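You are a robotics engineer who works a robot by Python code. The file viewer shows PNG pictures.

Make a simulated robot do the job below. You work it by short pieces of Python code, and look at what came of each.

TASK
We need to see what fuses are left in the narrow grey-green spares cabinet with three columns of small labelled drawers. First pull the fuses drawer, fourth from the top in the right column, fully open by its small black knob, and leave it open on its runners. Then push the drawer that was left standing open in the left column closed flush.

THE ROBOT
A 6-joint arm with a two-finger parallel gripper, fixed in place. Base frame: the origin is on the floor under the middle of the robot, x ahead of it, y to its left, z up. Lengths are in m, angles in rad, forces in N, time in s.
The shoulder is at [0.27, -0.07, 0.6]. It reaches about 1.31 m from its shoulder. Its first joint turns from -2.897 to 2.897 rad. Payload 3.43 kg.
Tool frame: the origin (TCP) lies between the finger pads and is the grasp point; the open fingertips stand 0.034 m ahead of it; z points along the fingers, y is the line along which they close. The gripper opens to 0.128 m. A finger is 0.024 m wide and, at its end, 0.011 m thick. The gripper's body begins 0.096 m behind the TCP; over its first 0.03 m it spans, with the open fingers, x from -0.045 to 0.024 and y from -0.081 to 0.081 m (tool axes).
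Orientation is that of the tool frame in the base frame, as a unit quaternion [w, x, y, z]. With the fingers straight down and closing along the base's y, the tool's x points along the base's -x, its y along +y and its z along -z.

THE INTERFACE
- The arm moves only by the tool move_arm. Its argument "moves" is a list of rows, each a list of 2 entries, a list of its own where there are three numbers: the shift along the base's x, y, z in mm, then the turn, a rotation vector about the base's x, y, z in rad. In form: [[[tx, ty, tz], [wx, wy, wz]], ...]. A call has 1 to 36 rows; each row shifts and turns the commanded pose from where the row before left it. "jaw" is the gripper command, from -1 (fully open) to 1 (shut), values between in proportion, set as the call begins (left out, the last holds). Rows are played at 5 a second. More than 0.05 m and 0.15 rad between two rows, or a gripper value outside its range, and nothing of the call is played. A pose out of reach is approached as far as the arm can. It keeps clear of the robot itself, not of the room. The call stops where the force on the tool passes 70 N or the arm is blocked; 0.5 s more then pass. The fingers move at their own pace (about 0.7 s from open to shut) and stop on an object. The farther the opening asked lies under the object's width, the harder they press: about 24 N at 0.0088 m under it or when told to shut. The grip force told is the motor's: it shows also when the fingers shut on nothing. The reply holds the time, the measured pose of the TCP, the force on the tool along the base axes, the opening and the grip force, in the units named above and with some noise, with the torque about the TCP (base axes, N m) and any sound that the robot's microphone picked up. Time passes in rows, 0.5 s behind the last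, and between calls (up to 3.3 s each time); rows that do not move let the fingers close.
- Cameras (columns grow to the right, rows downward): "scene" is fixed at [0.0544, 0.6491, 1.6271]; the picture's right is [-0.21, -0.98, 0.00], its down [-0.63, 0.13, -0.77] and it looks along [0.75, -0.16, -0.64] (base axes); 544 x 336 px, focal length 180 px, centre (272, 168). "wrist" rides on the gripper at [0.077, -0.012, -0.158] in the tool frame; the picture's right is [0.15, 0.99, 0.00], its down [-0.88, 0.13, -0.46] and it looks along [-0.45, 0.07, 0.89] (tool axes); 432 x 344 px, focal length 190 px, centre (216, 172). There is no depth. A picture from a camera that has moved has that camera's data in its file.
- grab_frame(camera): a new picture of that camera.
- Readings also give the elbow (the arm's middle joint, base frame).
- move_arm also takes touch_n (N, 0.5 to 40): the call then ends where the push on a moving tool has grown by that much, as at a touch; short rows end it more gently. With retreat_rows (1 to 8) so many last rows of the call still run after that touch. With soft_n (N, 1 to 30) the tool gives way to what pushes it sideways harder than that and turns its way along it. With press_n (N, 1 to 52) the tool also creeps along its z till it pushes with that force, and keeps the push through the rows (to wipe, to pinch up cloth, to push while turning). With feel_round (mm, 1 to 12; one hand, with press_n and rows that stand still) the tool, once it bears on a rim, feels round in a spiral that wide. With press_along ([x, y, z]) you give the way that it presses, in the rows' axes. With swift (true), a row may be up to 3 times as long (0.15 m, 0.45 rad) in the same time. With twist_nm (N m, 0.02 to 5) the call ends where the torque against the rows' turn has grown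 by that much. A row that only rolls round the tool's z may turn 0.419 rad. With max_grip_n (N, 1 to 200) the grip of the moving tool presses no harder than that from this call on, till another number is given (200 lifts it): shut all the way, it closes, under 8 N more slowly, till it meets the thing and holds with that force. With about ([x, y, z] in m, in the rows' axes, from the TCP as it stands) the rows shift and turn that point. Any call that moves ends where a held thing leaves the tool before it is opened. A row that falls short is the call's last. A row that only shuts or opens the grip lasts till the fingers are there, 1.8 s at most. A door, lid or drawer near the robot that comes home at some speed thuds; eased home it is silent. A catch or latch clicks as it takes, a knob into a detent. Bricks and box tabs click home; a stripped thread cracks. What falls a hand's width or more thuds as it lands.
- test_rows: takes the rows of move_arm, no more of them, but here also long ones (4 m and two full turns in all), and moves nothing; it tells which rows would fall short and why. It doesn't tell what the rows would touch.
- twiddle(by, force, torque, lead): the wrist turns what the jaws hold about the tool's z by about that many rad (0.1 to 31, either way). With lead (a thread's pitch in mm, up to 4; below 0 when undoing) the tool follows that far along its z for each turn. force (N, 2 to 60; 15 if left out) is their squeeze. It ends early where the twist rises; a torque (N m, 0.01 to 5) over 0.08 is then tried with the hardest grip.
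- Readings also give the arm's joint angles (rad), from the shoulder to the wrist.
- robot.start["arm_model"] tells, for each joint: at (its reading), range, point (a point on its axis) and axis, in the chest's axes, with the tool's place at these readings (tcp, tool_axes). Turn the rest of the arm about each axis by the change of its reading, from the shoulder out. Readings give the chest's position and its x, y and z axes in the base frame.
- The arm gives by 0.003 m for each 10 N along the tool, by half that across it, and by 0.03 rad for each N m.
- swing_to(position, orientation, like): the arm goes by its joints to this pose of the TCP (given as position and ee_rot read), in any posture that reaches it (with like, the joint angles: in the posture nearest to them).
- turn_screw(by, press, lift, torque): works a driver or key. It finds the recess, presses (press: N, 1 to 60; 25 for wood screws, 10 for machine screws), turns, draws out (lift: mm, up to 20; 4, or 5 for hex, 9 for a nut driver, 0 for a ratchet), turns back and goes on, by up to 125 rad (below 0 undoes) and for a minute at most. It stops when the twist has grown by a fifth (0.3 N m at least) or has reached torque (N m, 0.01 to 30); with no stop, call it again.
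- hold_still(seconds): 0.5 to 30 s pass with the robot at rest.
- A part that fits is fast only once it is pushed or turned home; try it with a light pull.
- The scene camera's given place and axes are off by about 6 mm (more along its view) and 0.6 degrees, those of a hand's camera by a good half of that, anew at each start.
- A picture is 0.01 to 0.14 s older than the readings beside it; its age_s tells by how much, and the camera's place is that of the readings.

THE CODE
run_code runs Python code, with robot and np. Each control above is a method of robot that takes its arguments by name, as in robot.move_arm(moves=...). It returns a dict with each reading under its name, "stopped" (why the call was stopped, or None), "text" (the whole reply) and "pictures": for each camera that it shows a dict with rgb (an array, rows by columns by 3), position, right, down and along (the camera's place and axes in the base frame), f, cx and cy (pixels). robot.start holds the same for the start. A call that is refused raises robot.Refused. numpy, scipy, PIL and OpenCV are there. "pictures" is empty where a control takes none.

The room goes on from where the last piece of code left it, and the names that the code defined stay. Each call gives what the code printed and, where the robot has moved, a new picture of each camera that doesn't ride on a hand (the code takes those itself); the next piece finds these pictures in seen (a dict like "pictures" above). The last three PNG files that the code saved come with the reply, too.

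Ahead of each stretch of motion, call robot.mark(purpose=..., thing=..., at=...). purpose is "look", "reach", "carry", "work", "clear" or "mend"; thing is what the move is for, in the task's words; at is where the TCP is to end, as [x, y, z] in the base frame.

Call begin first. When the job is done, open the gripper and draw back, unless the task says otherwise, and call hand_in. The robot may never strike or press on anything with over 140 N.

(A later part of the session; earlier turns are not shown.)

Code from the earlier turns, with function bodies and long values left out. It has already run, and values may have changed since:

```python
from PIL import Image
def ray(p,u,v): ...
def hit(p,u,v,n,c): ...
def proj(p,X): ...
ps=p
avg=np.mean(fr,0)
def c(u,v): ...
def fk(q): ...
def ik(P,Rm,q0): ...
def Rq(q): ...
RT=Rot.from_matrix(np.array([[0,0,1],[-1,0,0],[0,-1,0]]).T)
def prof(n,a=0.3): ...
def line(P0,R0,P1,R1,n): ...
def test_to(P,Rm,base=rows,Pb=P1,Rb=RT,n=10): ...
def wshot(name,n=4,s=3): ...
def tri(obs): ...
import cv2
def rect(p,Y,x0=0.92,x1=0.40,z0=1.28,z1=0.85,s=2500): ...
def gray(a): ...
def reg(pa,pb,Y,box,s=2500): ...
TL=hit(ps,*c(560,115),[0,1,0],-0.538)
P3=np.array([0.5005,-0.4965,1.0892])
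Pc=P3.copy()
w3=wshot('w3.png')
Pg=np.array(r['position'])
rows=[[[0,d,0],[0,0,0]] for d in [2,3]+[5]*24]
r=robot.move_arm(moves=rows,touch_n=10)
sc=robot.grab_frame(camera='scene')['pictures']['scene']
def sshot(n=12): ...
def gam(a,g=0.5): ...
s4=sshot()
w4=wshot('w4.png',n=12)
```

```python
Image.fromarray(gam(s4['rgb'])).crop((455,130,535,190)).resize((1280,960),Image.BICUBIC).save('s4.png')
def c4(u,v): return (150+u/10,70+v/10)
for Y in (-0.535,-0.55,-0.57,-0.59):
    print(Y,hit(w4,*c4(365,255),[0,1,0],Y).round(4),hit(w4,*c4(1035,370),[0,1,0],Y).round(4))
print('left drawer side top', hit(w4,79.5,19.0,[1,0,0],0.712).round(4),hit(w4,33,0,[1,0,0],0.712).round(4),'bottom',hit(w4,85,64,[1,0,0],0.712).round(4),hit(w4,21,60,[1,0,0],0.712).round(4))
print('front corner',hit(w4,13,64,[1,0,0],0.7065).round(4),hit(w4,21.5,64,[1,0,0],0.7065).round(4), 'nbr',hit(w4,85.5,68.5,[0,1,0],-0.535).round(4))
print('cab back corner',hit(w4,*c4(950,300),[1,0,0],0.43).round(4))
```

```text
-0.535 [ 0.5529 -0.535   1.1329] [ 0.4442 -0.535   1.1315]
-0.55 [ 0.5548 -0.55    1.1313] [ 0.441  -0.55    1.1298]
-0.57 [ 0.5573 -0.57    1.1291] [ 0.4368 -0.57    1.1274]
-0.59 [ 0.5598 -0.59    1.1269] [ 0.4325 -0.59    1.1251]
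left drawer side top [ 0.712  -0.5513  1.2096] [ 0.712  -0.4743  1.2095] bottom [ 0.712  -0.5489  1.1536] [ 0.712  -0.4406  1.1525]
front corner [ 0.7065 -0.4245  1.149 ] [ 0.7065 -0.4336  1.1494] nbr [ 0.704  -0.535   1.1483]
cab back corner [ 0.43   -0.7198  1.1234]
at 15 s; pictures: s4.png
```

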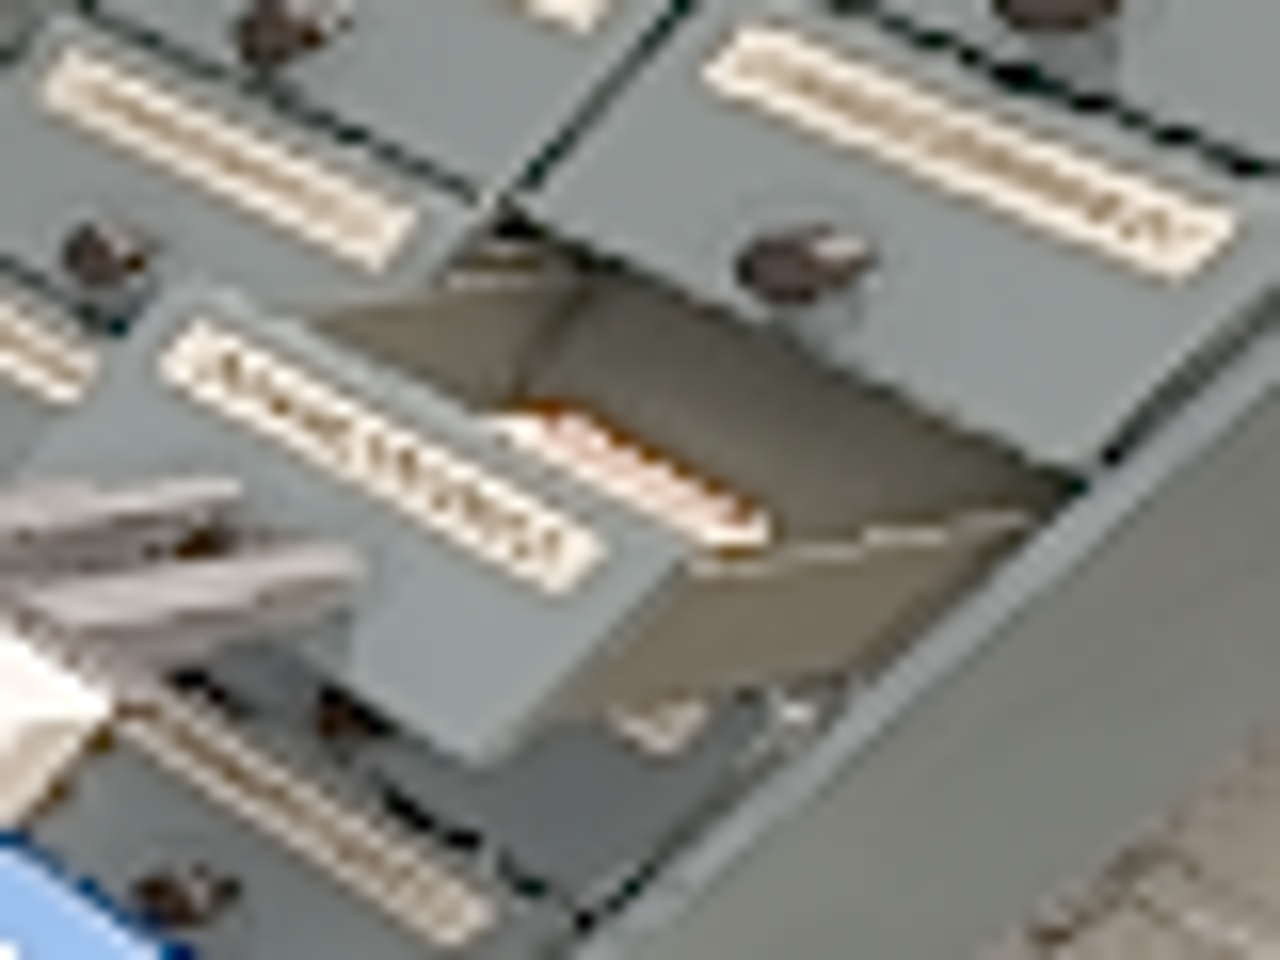

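```python
Pn=np.array(r['position'])
robot.mark(purpose='work',thing='fuses drawer',at=(Pn+[0,0.033,0]).tolist())
rows=[[[-0.04,3,0.05],[0,0,0]] for i in range(11)]
r=robot.move_arm(moves=rows,touch_n=8)
print(r['text']); print('pulled',np.array(r['position'])-Pg)
w5=wshot('w5.png',n=6)
s5=sshot(6)
Image.fromarray(gam(s5['rgb'])).crop((455,130,535,190)).resize((1280,960),Image.BICUBIC).save('s5.png')
```

```text
time_s: 16.7
position: [0.4997, -0.3598, 1.0908]
ee_rot: [-0.5, -0.5, 0.501, -0.499]
wrist_force: [3.9, -1.2, 0.9]
ft_torque: [-0.02, 0.02, 0.23]
width: 0.0213
gripper_force: 23.8
joint angles: [0.162, -0.543, 0.0, 2.246, -1.592, 1.412, -1.436]
elbow: [0.0158, -0.0281, 1.1133]
joints allow a turn about the tool's z of: [4.363, -1.571]
chest position: [0.2711, -0.0012, 0.5978]
chest axes: [[1.0, 0.0, -0.0011], [0.0, 1.0, 0.0009], [0.0011, -0.0009, 1.0]]
stopped in row 6: the force on the tool changed by as much as was asked; the commanded pose now lies on the row's line, as far along as the tool got
pulled [-9.000e-04  1.355e-01  1.000e-04]
at 17 s; pictures: scene, w5.png, s5.png
```

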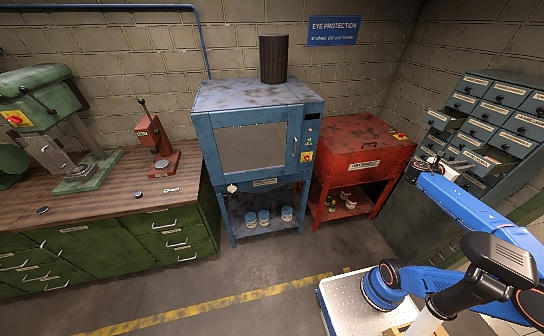

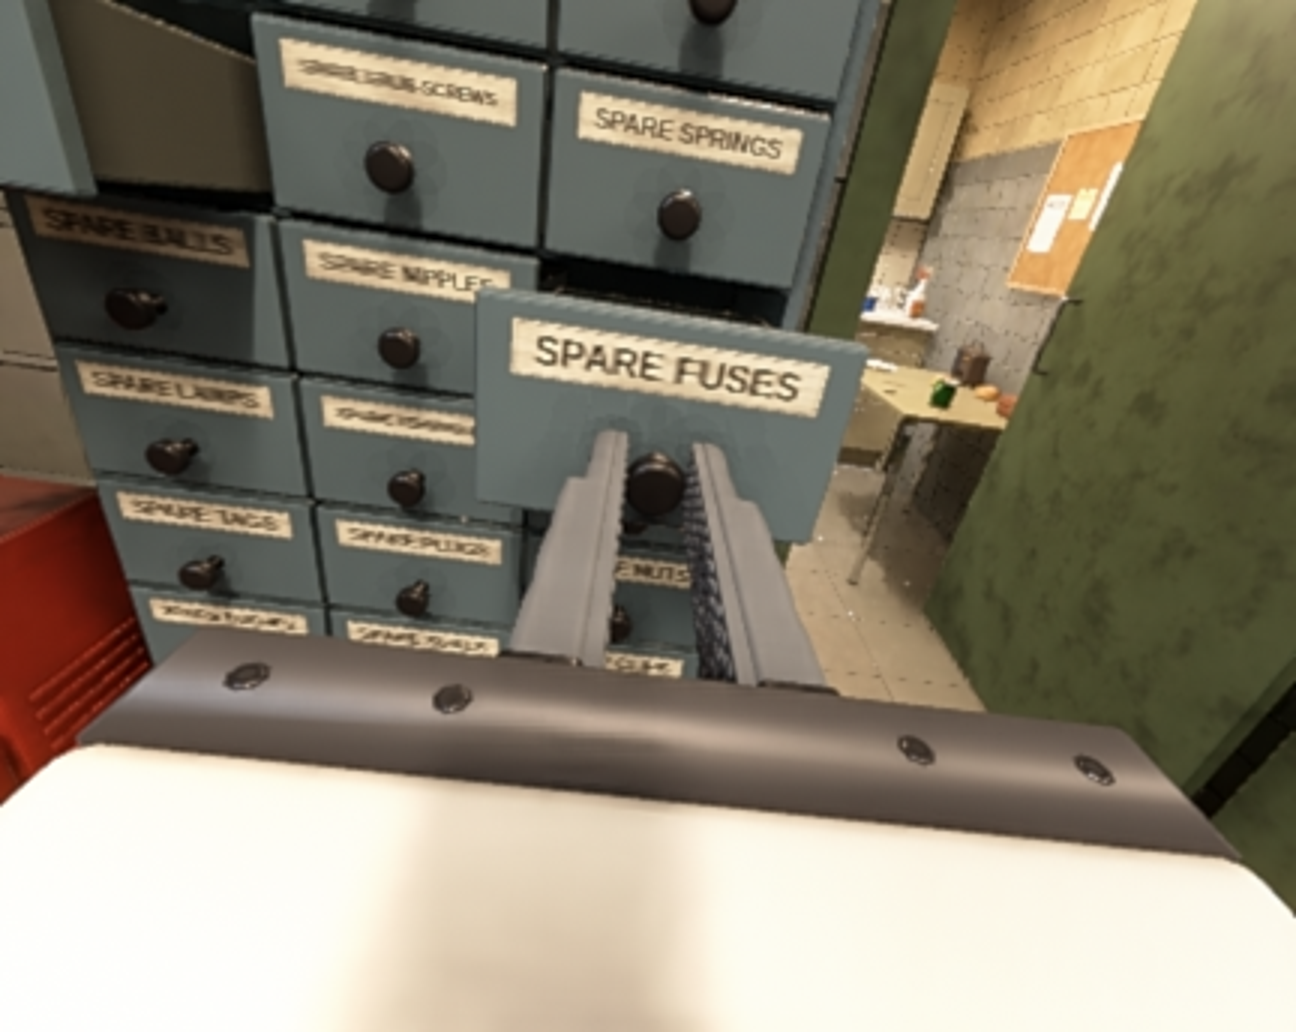

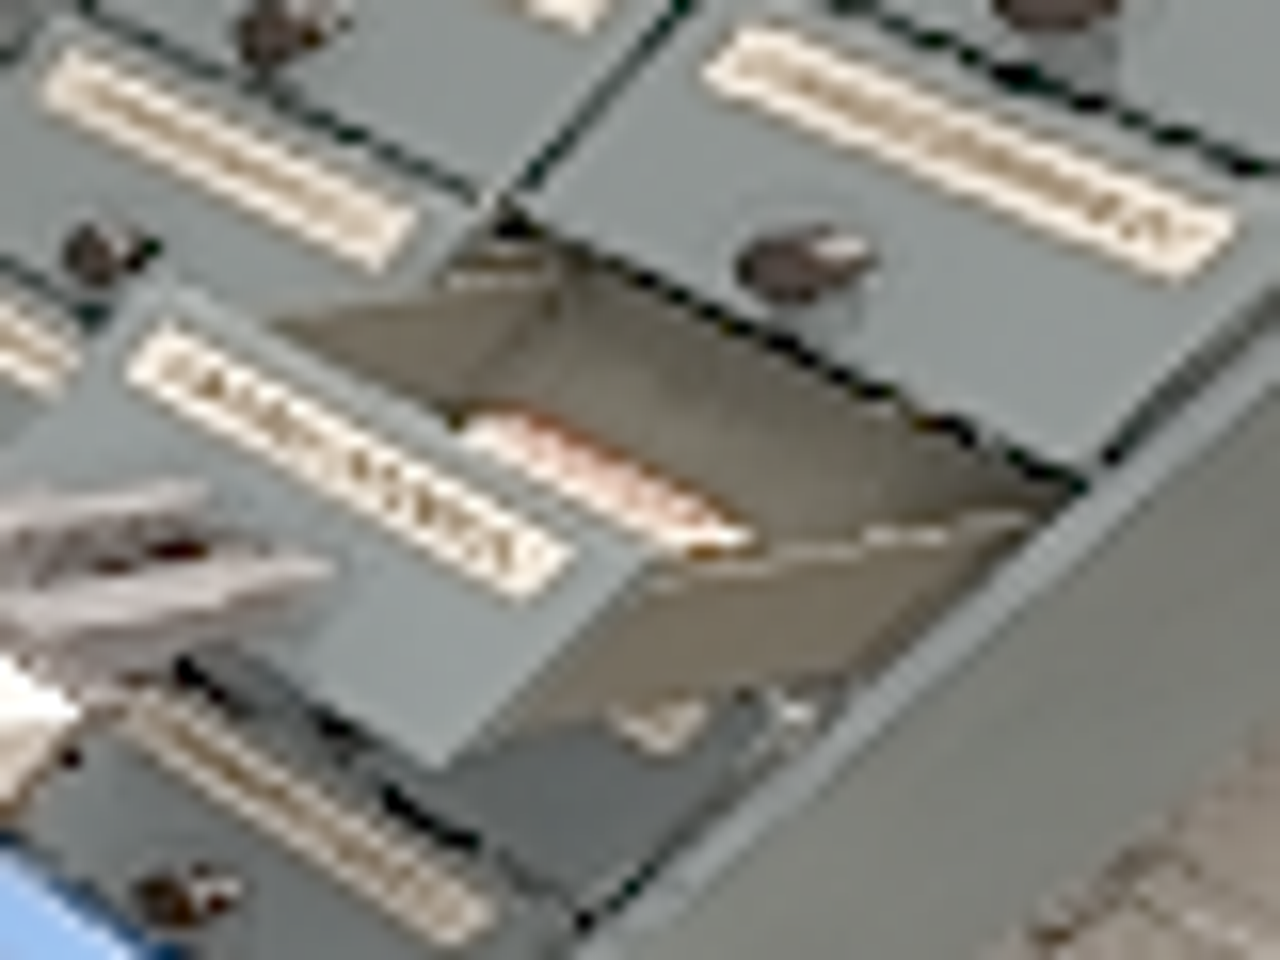

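```python
Pn=np.array(r['position'])
robot.mark(purpose='work',thing='fuses drawer',at=(Pn+[0,0.004,0]).tolist())
r=robot.move_arm(moves=[[[0.15,2,0],[0,0,0]],[[0.15,2,0],[0,0,0]]])
print(r['text']); print('pulled',np.array(r['position'])-Pg)
w6=wshot('w6.png',n=6)
```

```text
time_s: 17.3
position: [0.4997, -0.3598, 1.0908]
ee_rot: [-0.5, -0.5, 0.501, -0.499]
wrist_force: [5.1, -12.2, 1.7]
ft_torque: [-0.05, 0.03, -0.03]
width: 0.0213
gripper_force: 24.6
joint angles: [0.157, -0.543, 0.0, 2.246, -1.592, 1.415, -1.436]
elbow: [0.014, -0.0301, 1.1151]
joints allow a turn about the tool's z of: [4.363, -1.571]
chest position: [0.2711, -0.0017, 0.5978]
chest axes: [[1.0, -0.0001, -0.0011], [0.0001, 1.0, 0.0015], [0.0011, -0.0015, 1.0]]
pulled [-9.000e-04  1.355e-01  1.000e-04]
at 17 s; pictures: scene, w6.png
```

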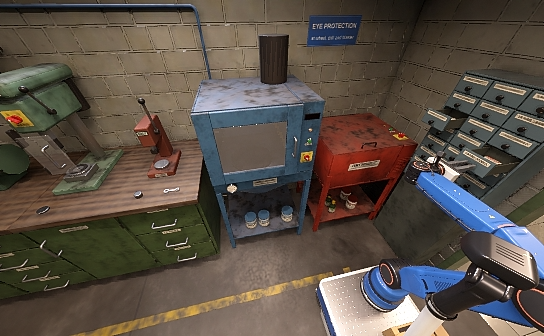

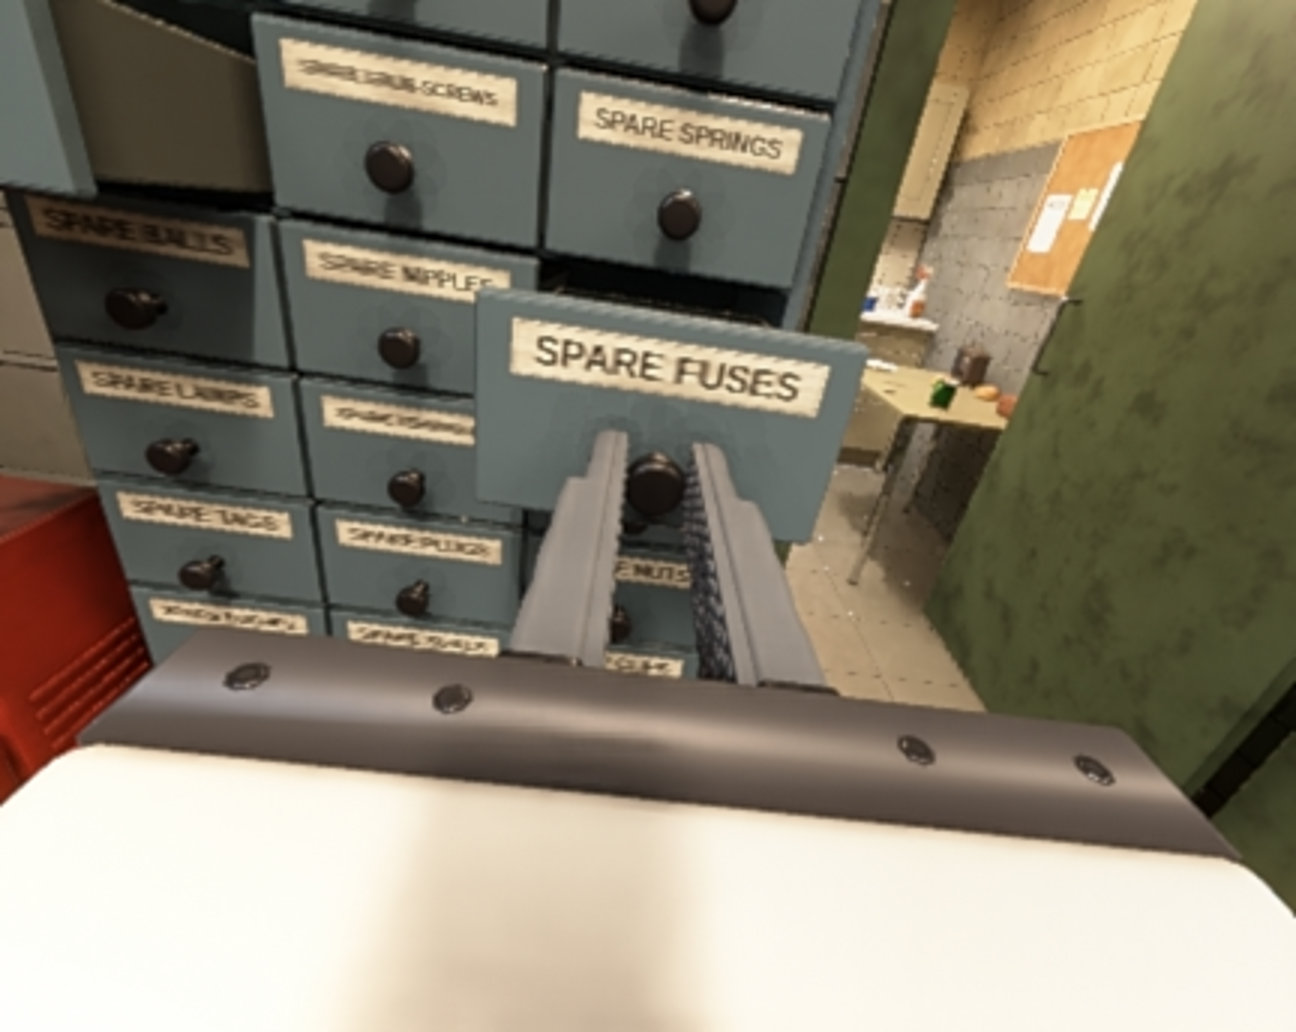

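```python
robot.mark(purpose='clear',thing='knob of the fuses drawer',at=[0.5,-0.356,1.091])
r=robot.move_arm(moves=[[[0,0,0],[0,0,0]]],jaw=0.15)
print(r['text'])
assert r['width']>0.045
Pa=np.array(r['position']); Pb=np.array([0.776,-0.345,1.173])
ctrl=[Pa,Pa+[0,0.085,0],np.array([0.56,-0.29,1.13]),np.array([0.776,-0.285,1.173]),Pb]
from math import comb
def bez(ctrl,n,a=0.3):
    t=np.linspace(0,1,400); m=len(ctrl)-1
    C=sum(comb(m,i)*((1-t)**(m-i)*t**i)[:,None]*np.array(ctrl[i]) for i in range(m+1))
    s=np.r_[0,np.cumsum(np.linalg.norm(np.diff(C,axis=0),axis=1))]
    ss=np.r_[0,np.cumsum(prof(n,a))]*s[-1]
    Pts=np.stack([np.interp(ss,s,C[:,k]) for k in range(3)],1)
    return Pts,[[(d*1000).tolist(),[0,0,0]] for d in np.diff(Pts,axis=0)]
Pts,rows=bez(ctrl,16,0.35)
print(Pts.round(3))
t=robot.test_rows(moves=rows)['text']; print(t)
# fingertips must be clear of the fuses knob (face at y=-0.3775) before they shift 8 mm sideways
ok=all((p[1]-0.034>-0.3675) or abs(p[0]-Pa[0])<0.008 for p in Pts if p[0]<0.62)
print(ok)
if ok and 'every row' in t:
    robot.mark(purpose='reach',thing='drawer left standing open in the left column',at=Pb.tolist())
    r=robot.move_arm(moves=rows); print(r['text'])
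    w7=wshot('w7.png',n=6)
    s7=sshot(6)
    Image.fromarray(gam(s7['rgb'],0.7)).crop((400,60,544,200)).resize((1152,1120),Image.BICUBIC).save('s7.png')
```

```text
time_s: 18.9
position: [0.5001, -0.3594, 1.0908]
ee_rot: [0.5, 0.501, -0.501, 0.498]
wrist_force: [-0.4, 0.6, -0.7]
mean force: [-0.47, -0.81, -0.29]
ft_torque: [0.0, -0.04, -0.01]
width: 0.0544
gripper_force: 0.0
joint angles: [0.161, -0.541, 0.0, 2.244, -1.59, 1.414, -1.436]
elbow: [0.0174, -0.0301, 1.1164]
joints allow a turn about the tool's z of: [4.363, -1.571]
chest position: [0.2711, -0.0011, 0.5978]
chest axes: [[1.0, 0.0, -0.0009], [0.0, 1.0, 0.0007], [0.0009, -0.0007, 1.0]]
[[ 0.5   -0.359  1.091]
 [ 0.5   -0.355  1.091]
 [ 0.501 -0.344  1.091]
 [ 0.506 -0.326  1.094]
 [ 0.521 -0.309  1.101]
 [ 0.544 -0.299  1.11 ]
 [ 0.571 -0.294  1.119]
 [ 0.599 -0.293  1.128]
 [ 0.626 -0.293  1.136]
 [ 0.654 -0.295  1.144]
 [ 0.682 -0.298  1.151]
 [ 0.709 -0.303  1.158]
 [ 0.735 -0.31   1.164]
 [ 0.756 -0.319  1.169]
 [ 0.771 -0.331  1.172]
 [ 0.776 -0.341  1.173]
 [ 0.776 -0.345  1.173]]
every row is in reach
True
time_s: 22.5
position: [0.7766, -0.3407, 1.1731]
ee_rot: [-0.5, -0.501, 0.501, -0.499]
wrist_force: [0.6, 0.5, 0.5]
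ft_torque: [-0.03, -0.02, -0.01]
width: 0.0544
gripper_force: 0.1
joint angles: [0.038, -0.049, 0.0, 1.709, -1.573, 1.536, -1.482]
elbow: [0.2849, -0.0715, 1.1754]
joints allow a turn about the tool's z of: [4.363, -1.396]
chest position: [0.2714, -0.0012, 0.5977]
chest axes: [[1.0, 0.0001, -0.0015], [-0.0001, 1.0, 0.0008], [0.0015, -0.0008, 1.0]]
at 22 s; pictures: scene, w7.png, s7.png
```

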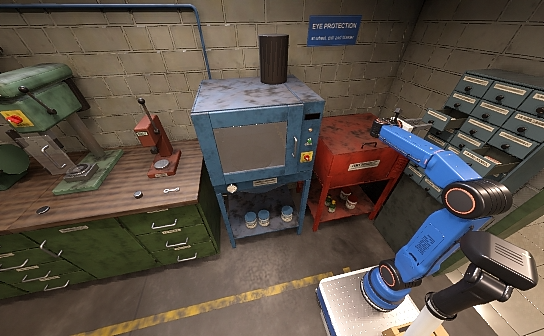

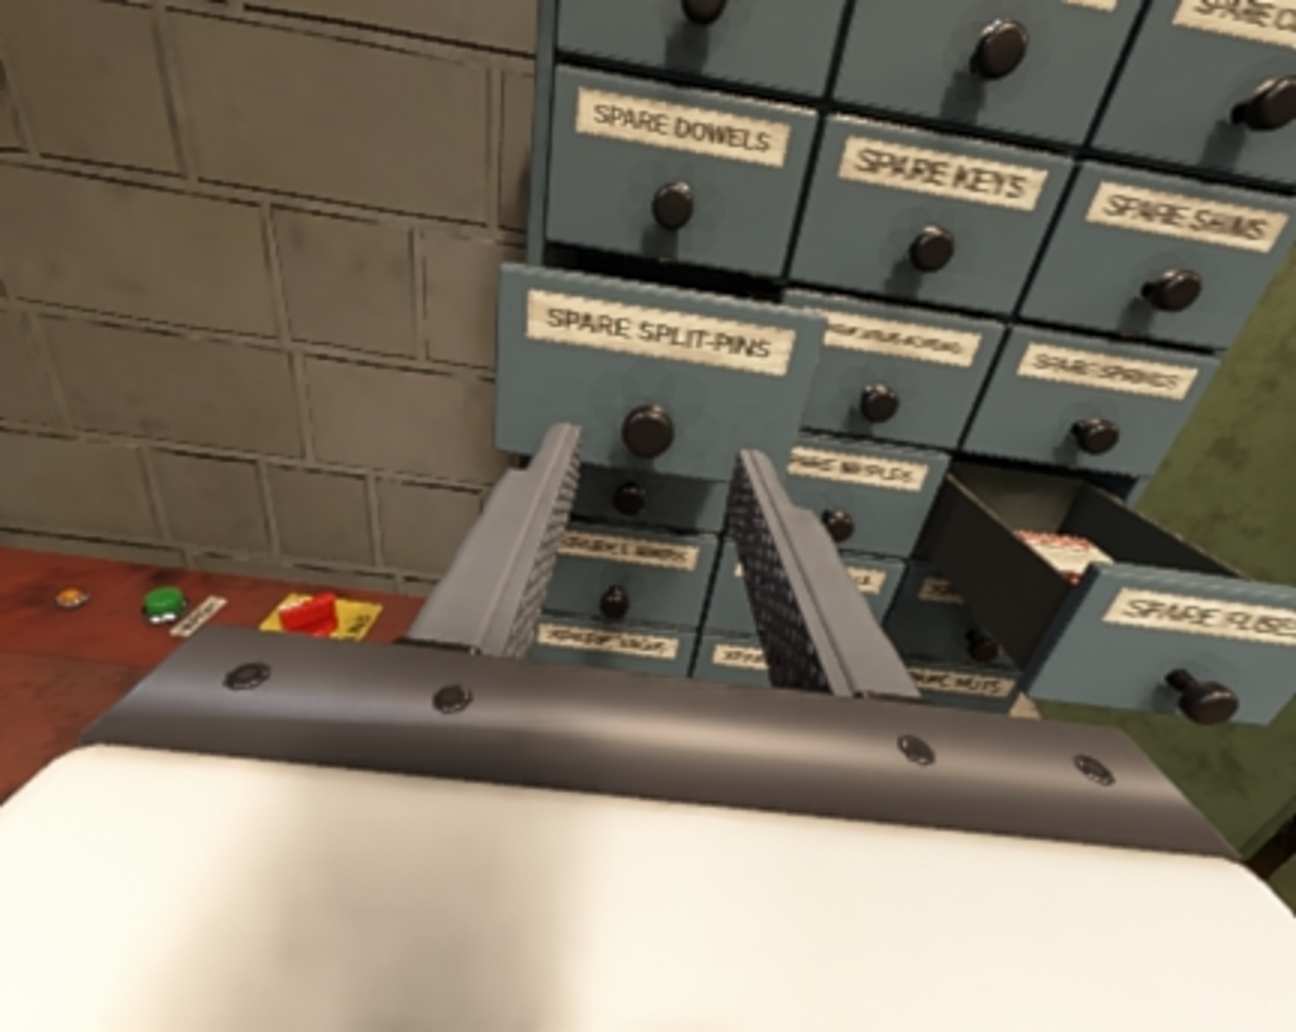

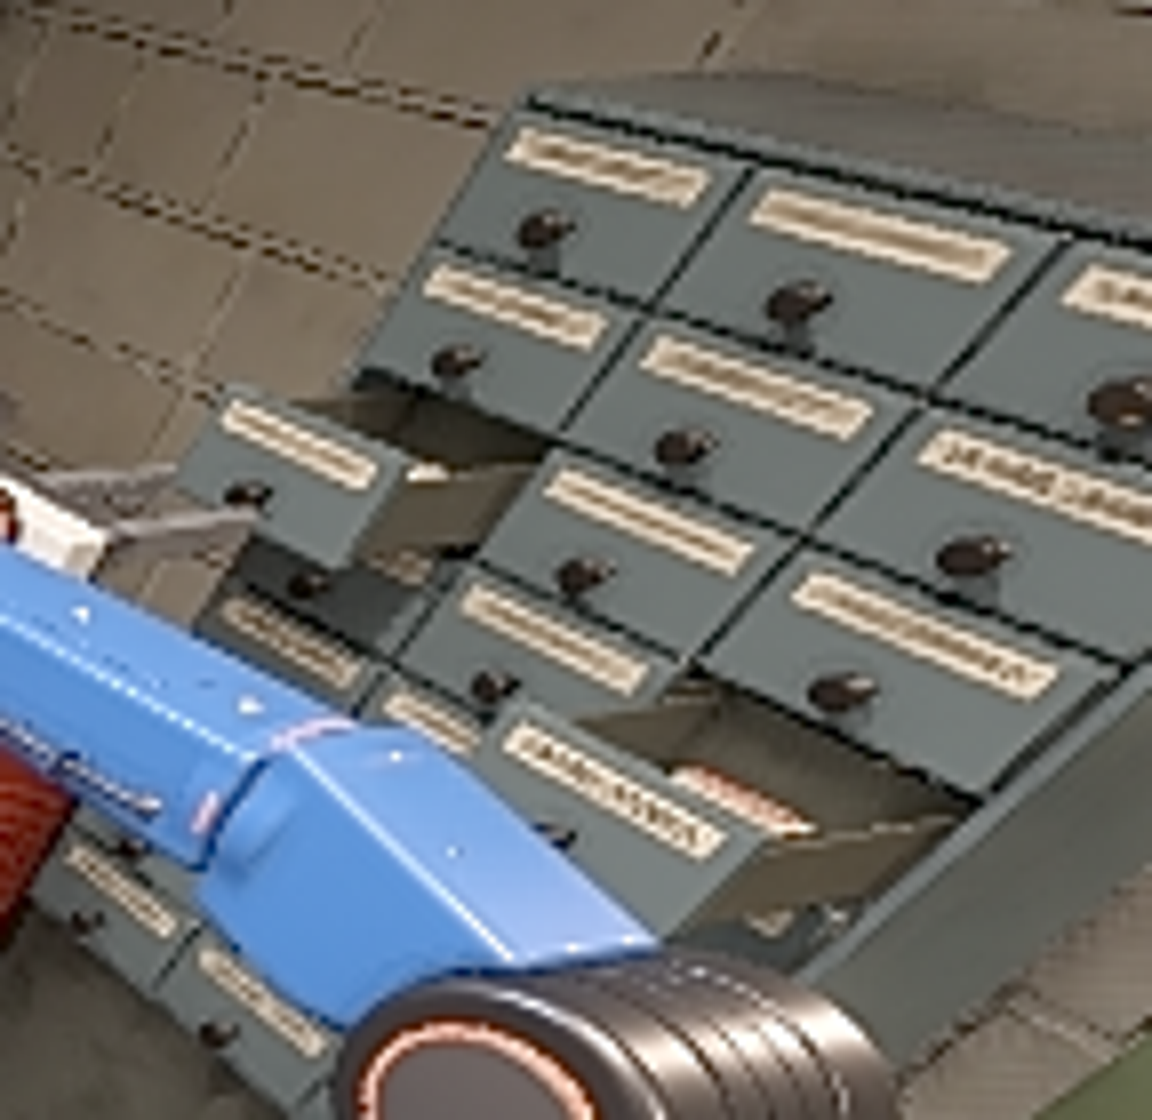

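```python
print('knob',hit(w7,648/3,433/3,[0,1,0],-0.403).round(4))
Pn=np.array(r['position'])
robot.mark(purpose='work',thing='drawer left standing open in the left column',at=[0.777,-0.502,1.173])
steps=[3]+[5]*28+[4,3]+[2]*10
print(sum(steps),len(steps))
steps=[3]+[6]*23+[5,4,3]+[2]*9
print(sum(steps),len(steps), Pn[1]-sum(steps)/1000)
rows=[[[0,-d,0],[0,0,0]] for d in steps]
r=robot.move_arm(moves=rows,touch_n=10)
print(r['text'])
w8=wshot('w8.png',n=6)
s8=sshot(6)
Image.fromarray(gam(s8['rgb'],0.7)).crop((400,60,544,200)).resize((1152,1120),Image.BICUBIC).save('s8.png')
Image.fromarray(rect(w8,-0.535,0.90,0.55,1.34,1.06,s=3500)).save('r8.png')
```

```text
knob [ 0.7772 -0.403   1.1754]
170 41
171 36 -0.5117
time_s: 30.9
position: [0.776, -0.5039, 1.1723]
ee_rot: [0.5, 0.501, -0.501, 0.498]
wrist_force: [0.3, 5.6, -1.4]
ft_torque: [-0.01, -0.01, 0.07]
width: 0.0544
gripper_force: 0.0
joint angles: [0.346, 0.002, 0.0, 1.656, -1.6, 1.225, -1.478]
elbow: [0.3116, -0.0877, 1.1729]
joints allow a turn about the tool's z of: [4.363, -1.396]
chest position: [0.2714, -0.0013, 0.5977]
chest axes: [[1.0, -0.0002, -0.0016], [0.0002, 1.0, 0.0009], [0.0016, -0.0009, 1.0]]
heard: thud
stopped in row 35: the force on the tool changed by as much as was asked; the commanded pose now lies on the row's line, as far along as the tool got
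at 31 s; pictures: scene, w8.png, s8.png, r8.png
```

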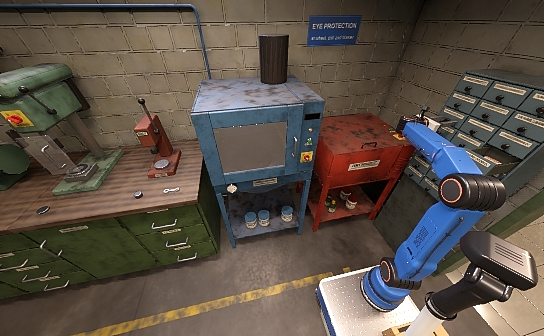

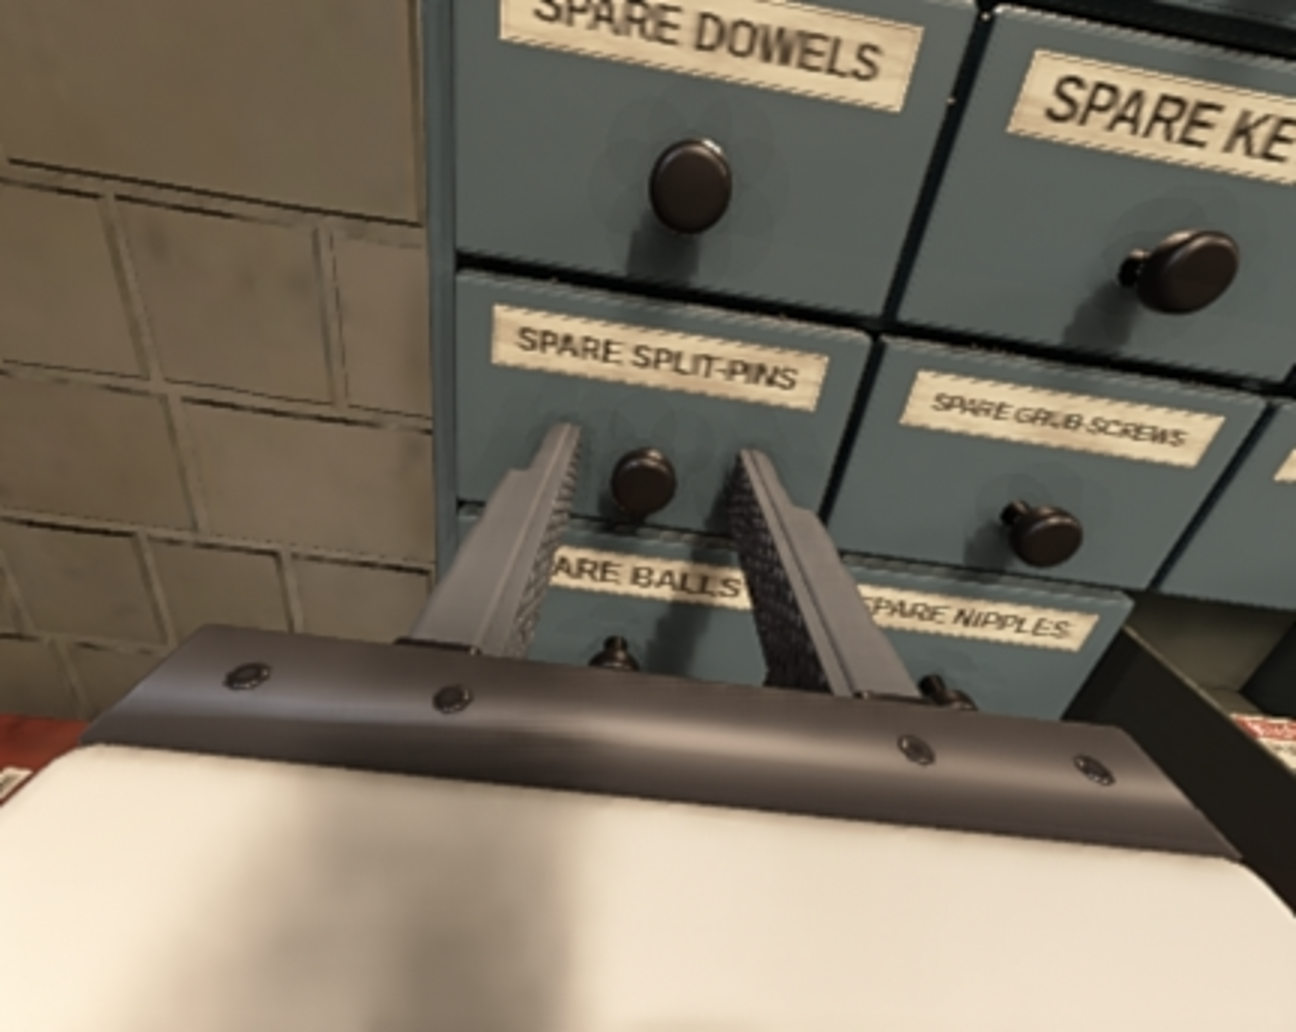

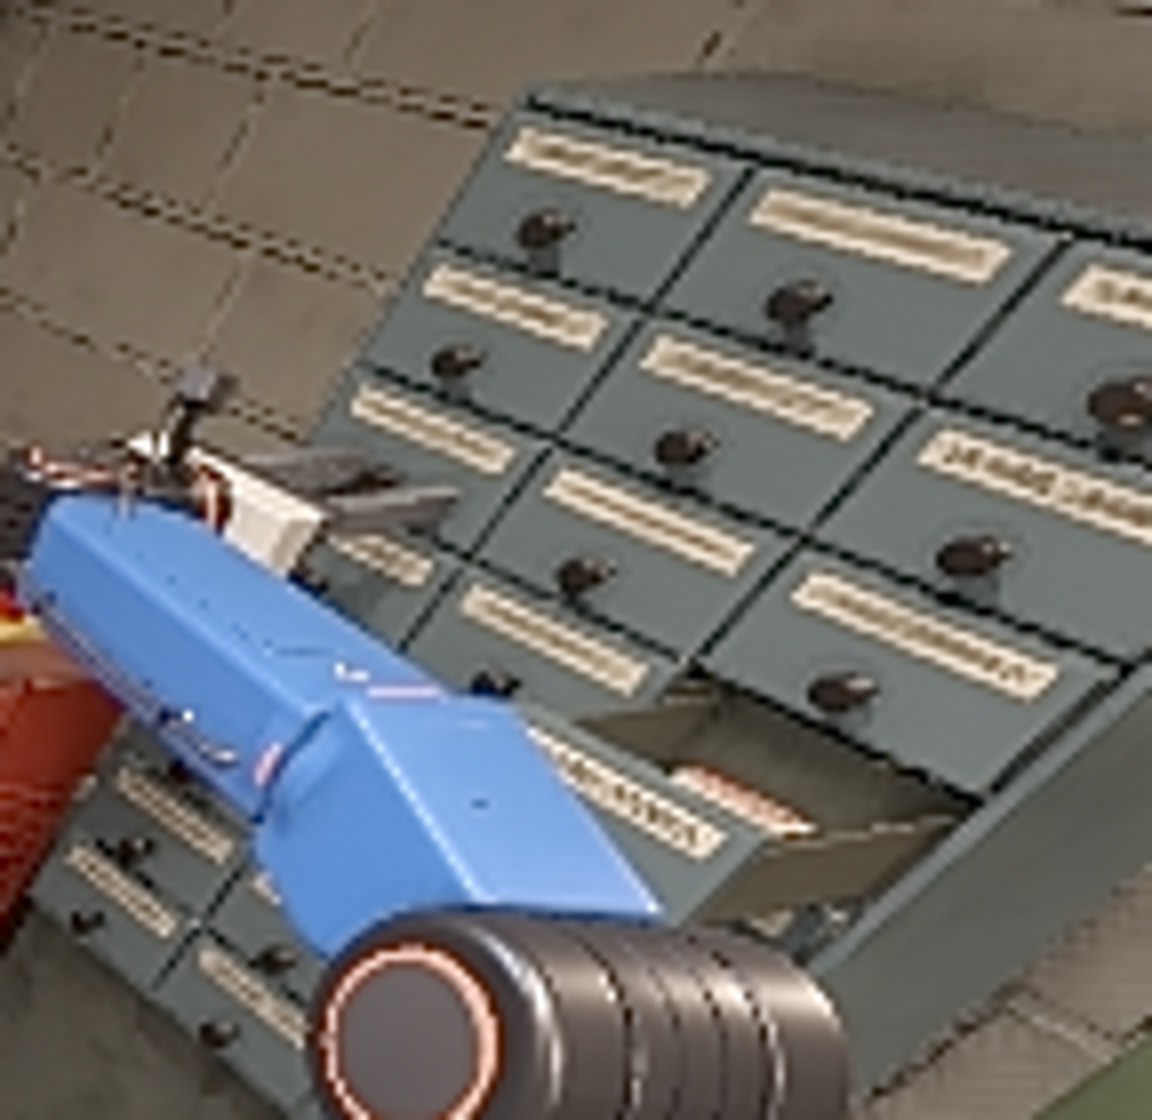

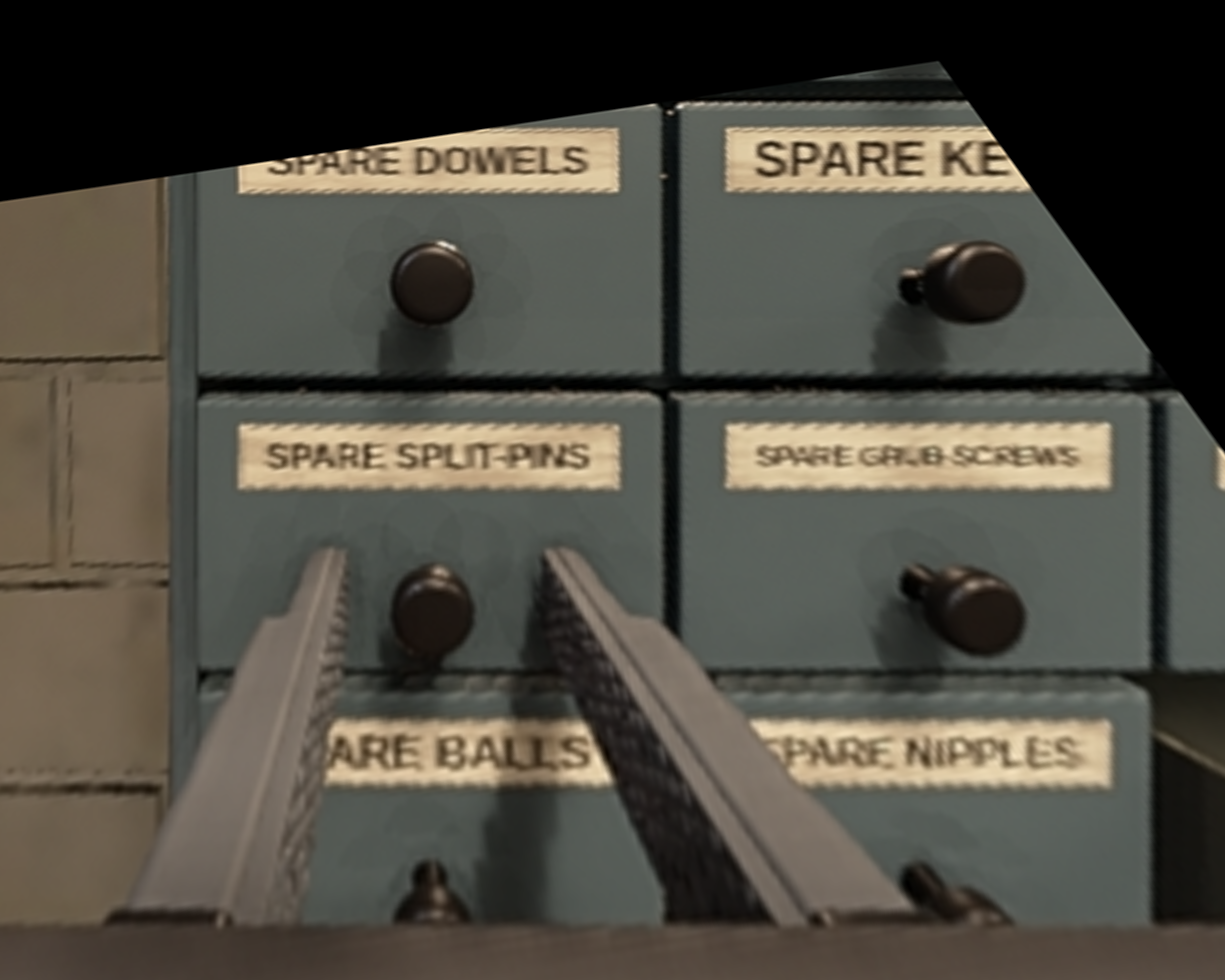

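```python
Pn=np.array(r['position']); Pe=Pn+[0,0.17,0]
robot.mark(purpose='clear',thing='closed drawer in the left column',at=Pe.tolist())
rows=[[[0,d,0],[0,0,0]] for d in (10,18,24,27,27,26,20,13,5)]
r=robot.move_arm(moves=rows,jaw=-1); print(r['text'])
w9=wshot('w9.png',n=8)
s9=sshot(8)
a=np.vstack([avg,s9['rgb']]).astype(np.uint8)
Image.fromarray(a).resize((1088,1344),Image.BICUBIC).save('s9.png')
Image.fromarray(rect(w9,-0.535,0.90,0.35,1.42,0.95,s=2400)).save('r9.png')
# has the fuses drawer moved since it was let go?
box=(slice(146,175),slice(468,520))
d=cv2.phaseCorrelate(s5['rgb'][box].mean(-1).astype(np.float32),s9['rgb'][box].mean(-1).astype(np.float32)); print(d)
d=cv2.phaseCorrelate(s7['rgb'][box].mean(-1).astype(np.float32),s9['rgb'][box].mean(-1).astype(np.float32)); print(d)
```

```text
time_s: 33.1
position: [0.7769, -0.3335, 1.1729]
ee_rot: [0.5, 0.502, -0.5, 0.498]
wrist_force: [-0.5, 0.6, -0.9]
ft_torque: [0.01, 0.02, 0.0]
width: 0.1278
gripper_force: 0.0
joint angles: [0.023, -0.054, 0.0, 1.712, -1.569, 1.546, -1.487]
elbow: [0.2856, -0.0698, 1.1737]
joints allow a turn about the tool's z of: [4.363, -1.396]
chest position: [0.2714, -0.0012, 0.5977]
chest axes: [[1.0, 0.0, -0.0015], [0.0, 1.0, 0.0008], [0.0015, -0.0008, 1.0]]
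((-0.19369910579369787, 0.4485099918043307), 0.5103891631703318)
((-0.010345791331300092, 0.015756831404399207), 0.9947945905320439)
at 33 s; pictures: scene, w9.png, s9.png, r9.png
```

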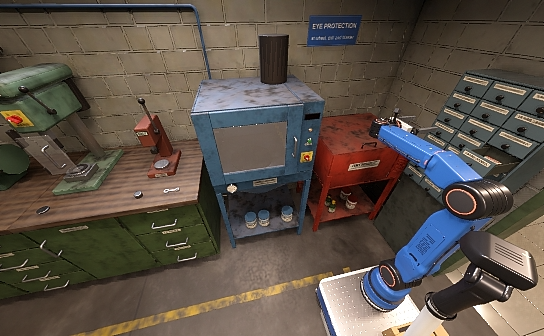

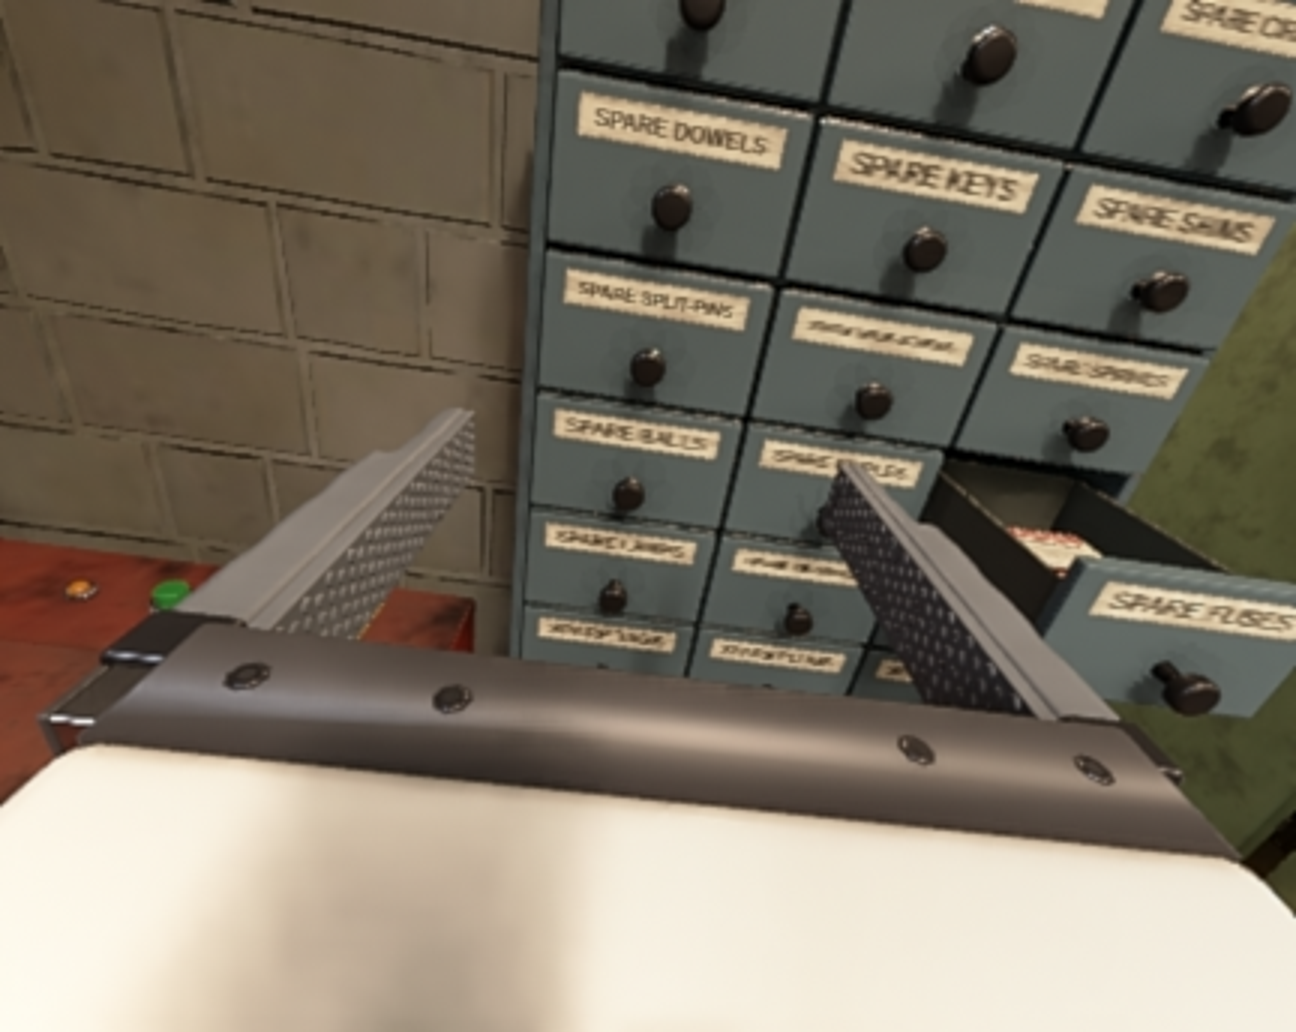

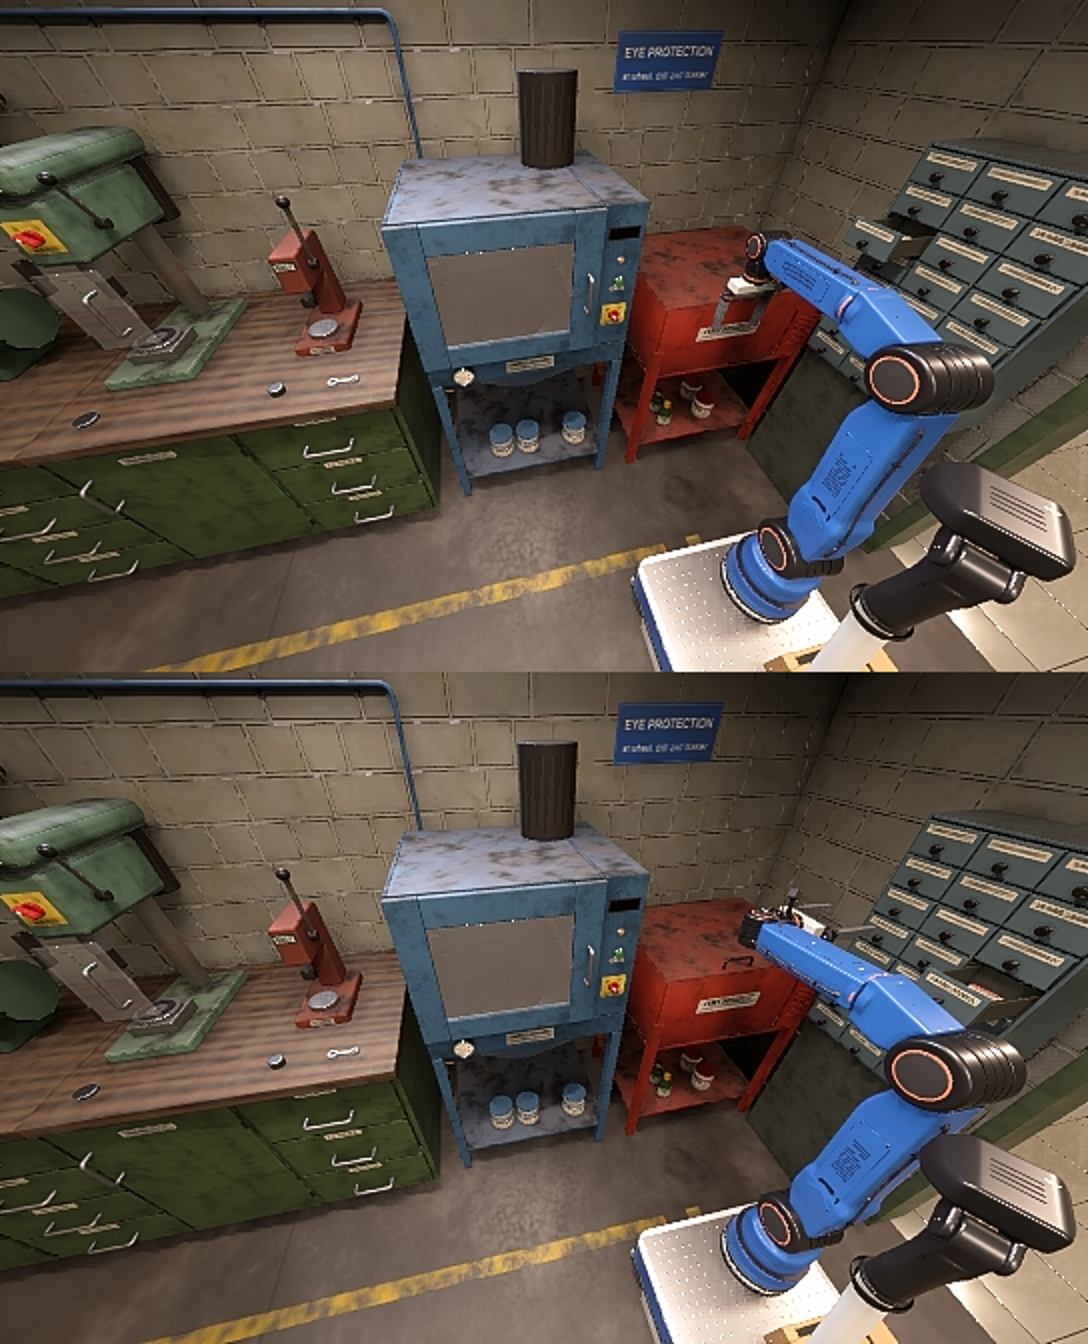

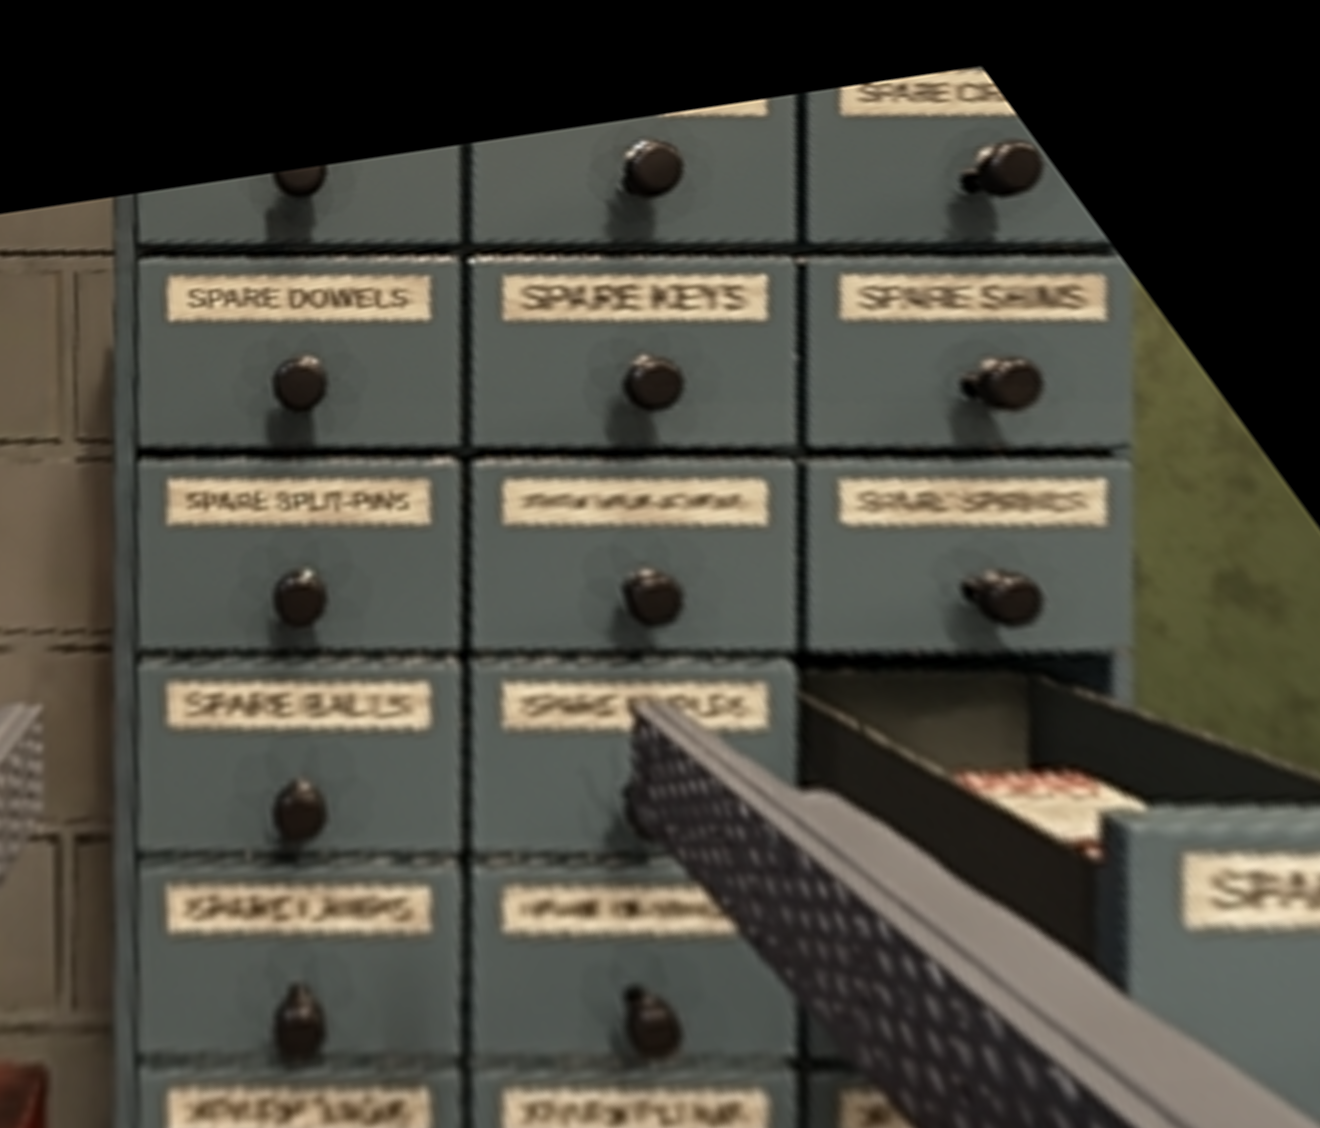

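```python
def crop(s): return cv2.resize(s['rgb'][144:172,458:500].astype(np.float32),None,fx=14,fy=14,interpolation=cv2.INTER_CUBIC).clip(0,255).astype(np.uint8)
Image.fromarray(np.vstack([crop(s4),crop(s5),crop(s9)])).save('cmp.png')
def cent(s):
    a=s['rgb'][144:172,458:500]; yy,xx=np.mgrid[144:172,458:500]
    m=np.abs((yy-152)-(xx-463)*0.47)<4.2
    w=np.clip(a[...,0]-a[...,2]-8,0,None)*m*(a[...,2]<a[...,0])
    return (w*xx).sum()/w.sum(),(w*yy).sum()/w.sum()
print(cent(s4),cent(s5),cent(s9))
# label's left edge from the hand camera, with x known from the same column's closed drawers
xl=0.90-840/2400
print('label left edge y', hit(w9,1092/3,610/3,[1,0,0],xl).round(4), hit(w9,1103/3,583/3,[1,0,0],xl).round(4))
```

```text
(np.float64(479.02614055848954), np.float64(158.70238620908916)) (np.float64(478.45109484125635), np.float64(159.35284591248015)) (np.float64(478.5576596806387), np.float64(159.41701596806388))
label left edge y [ 0.55   -0.3983  1.1187] [ 0.55   -0.4009  1.1327]
at 33 s; pictures: cmp.png
```

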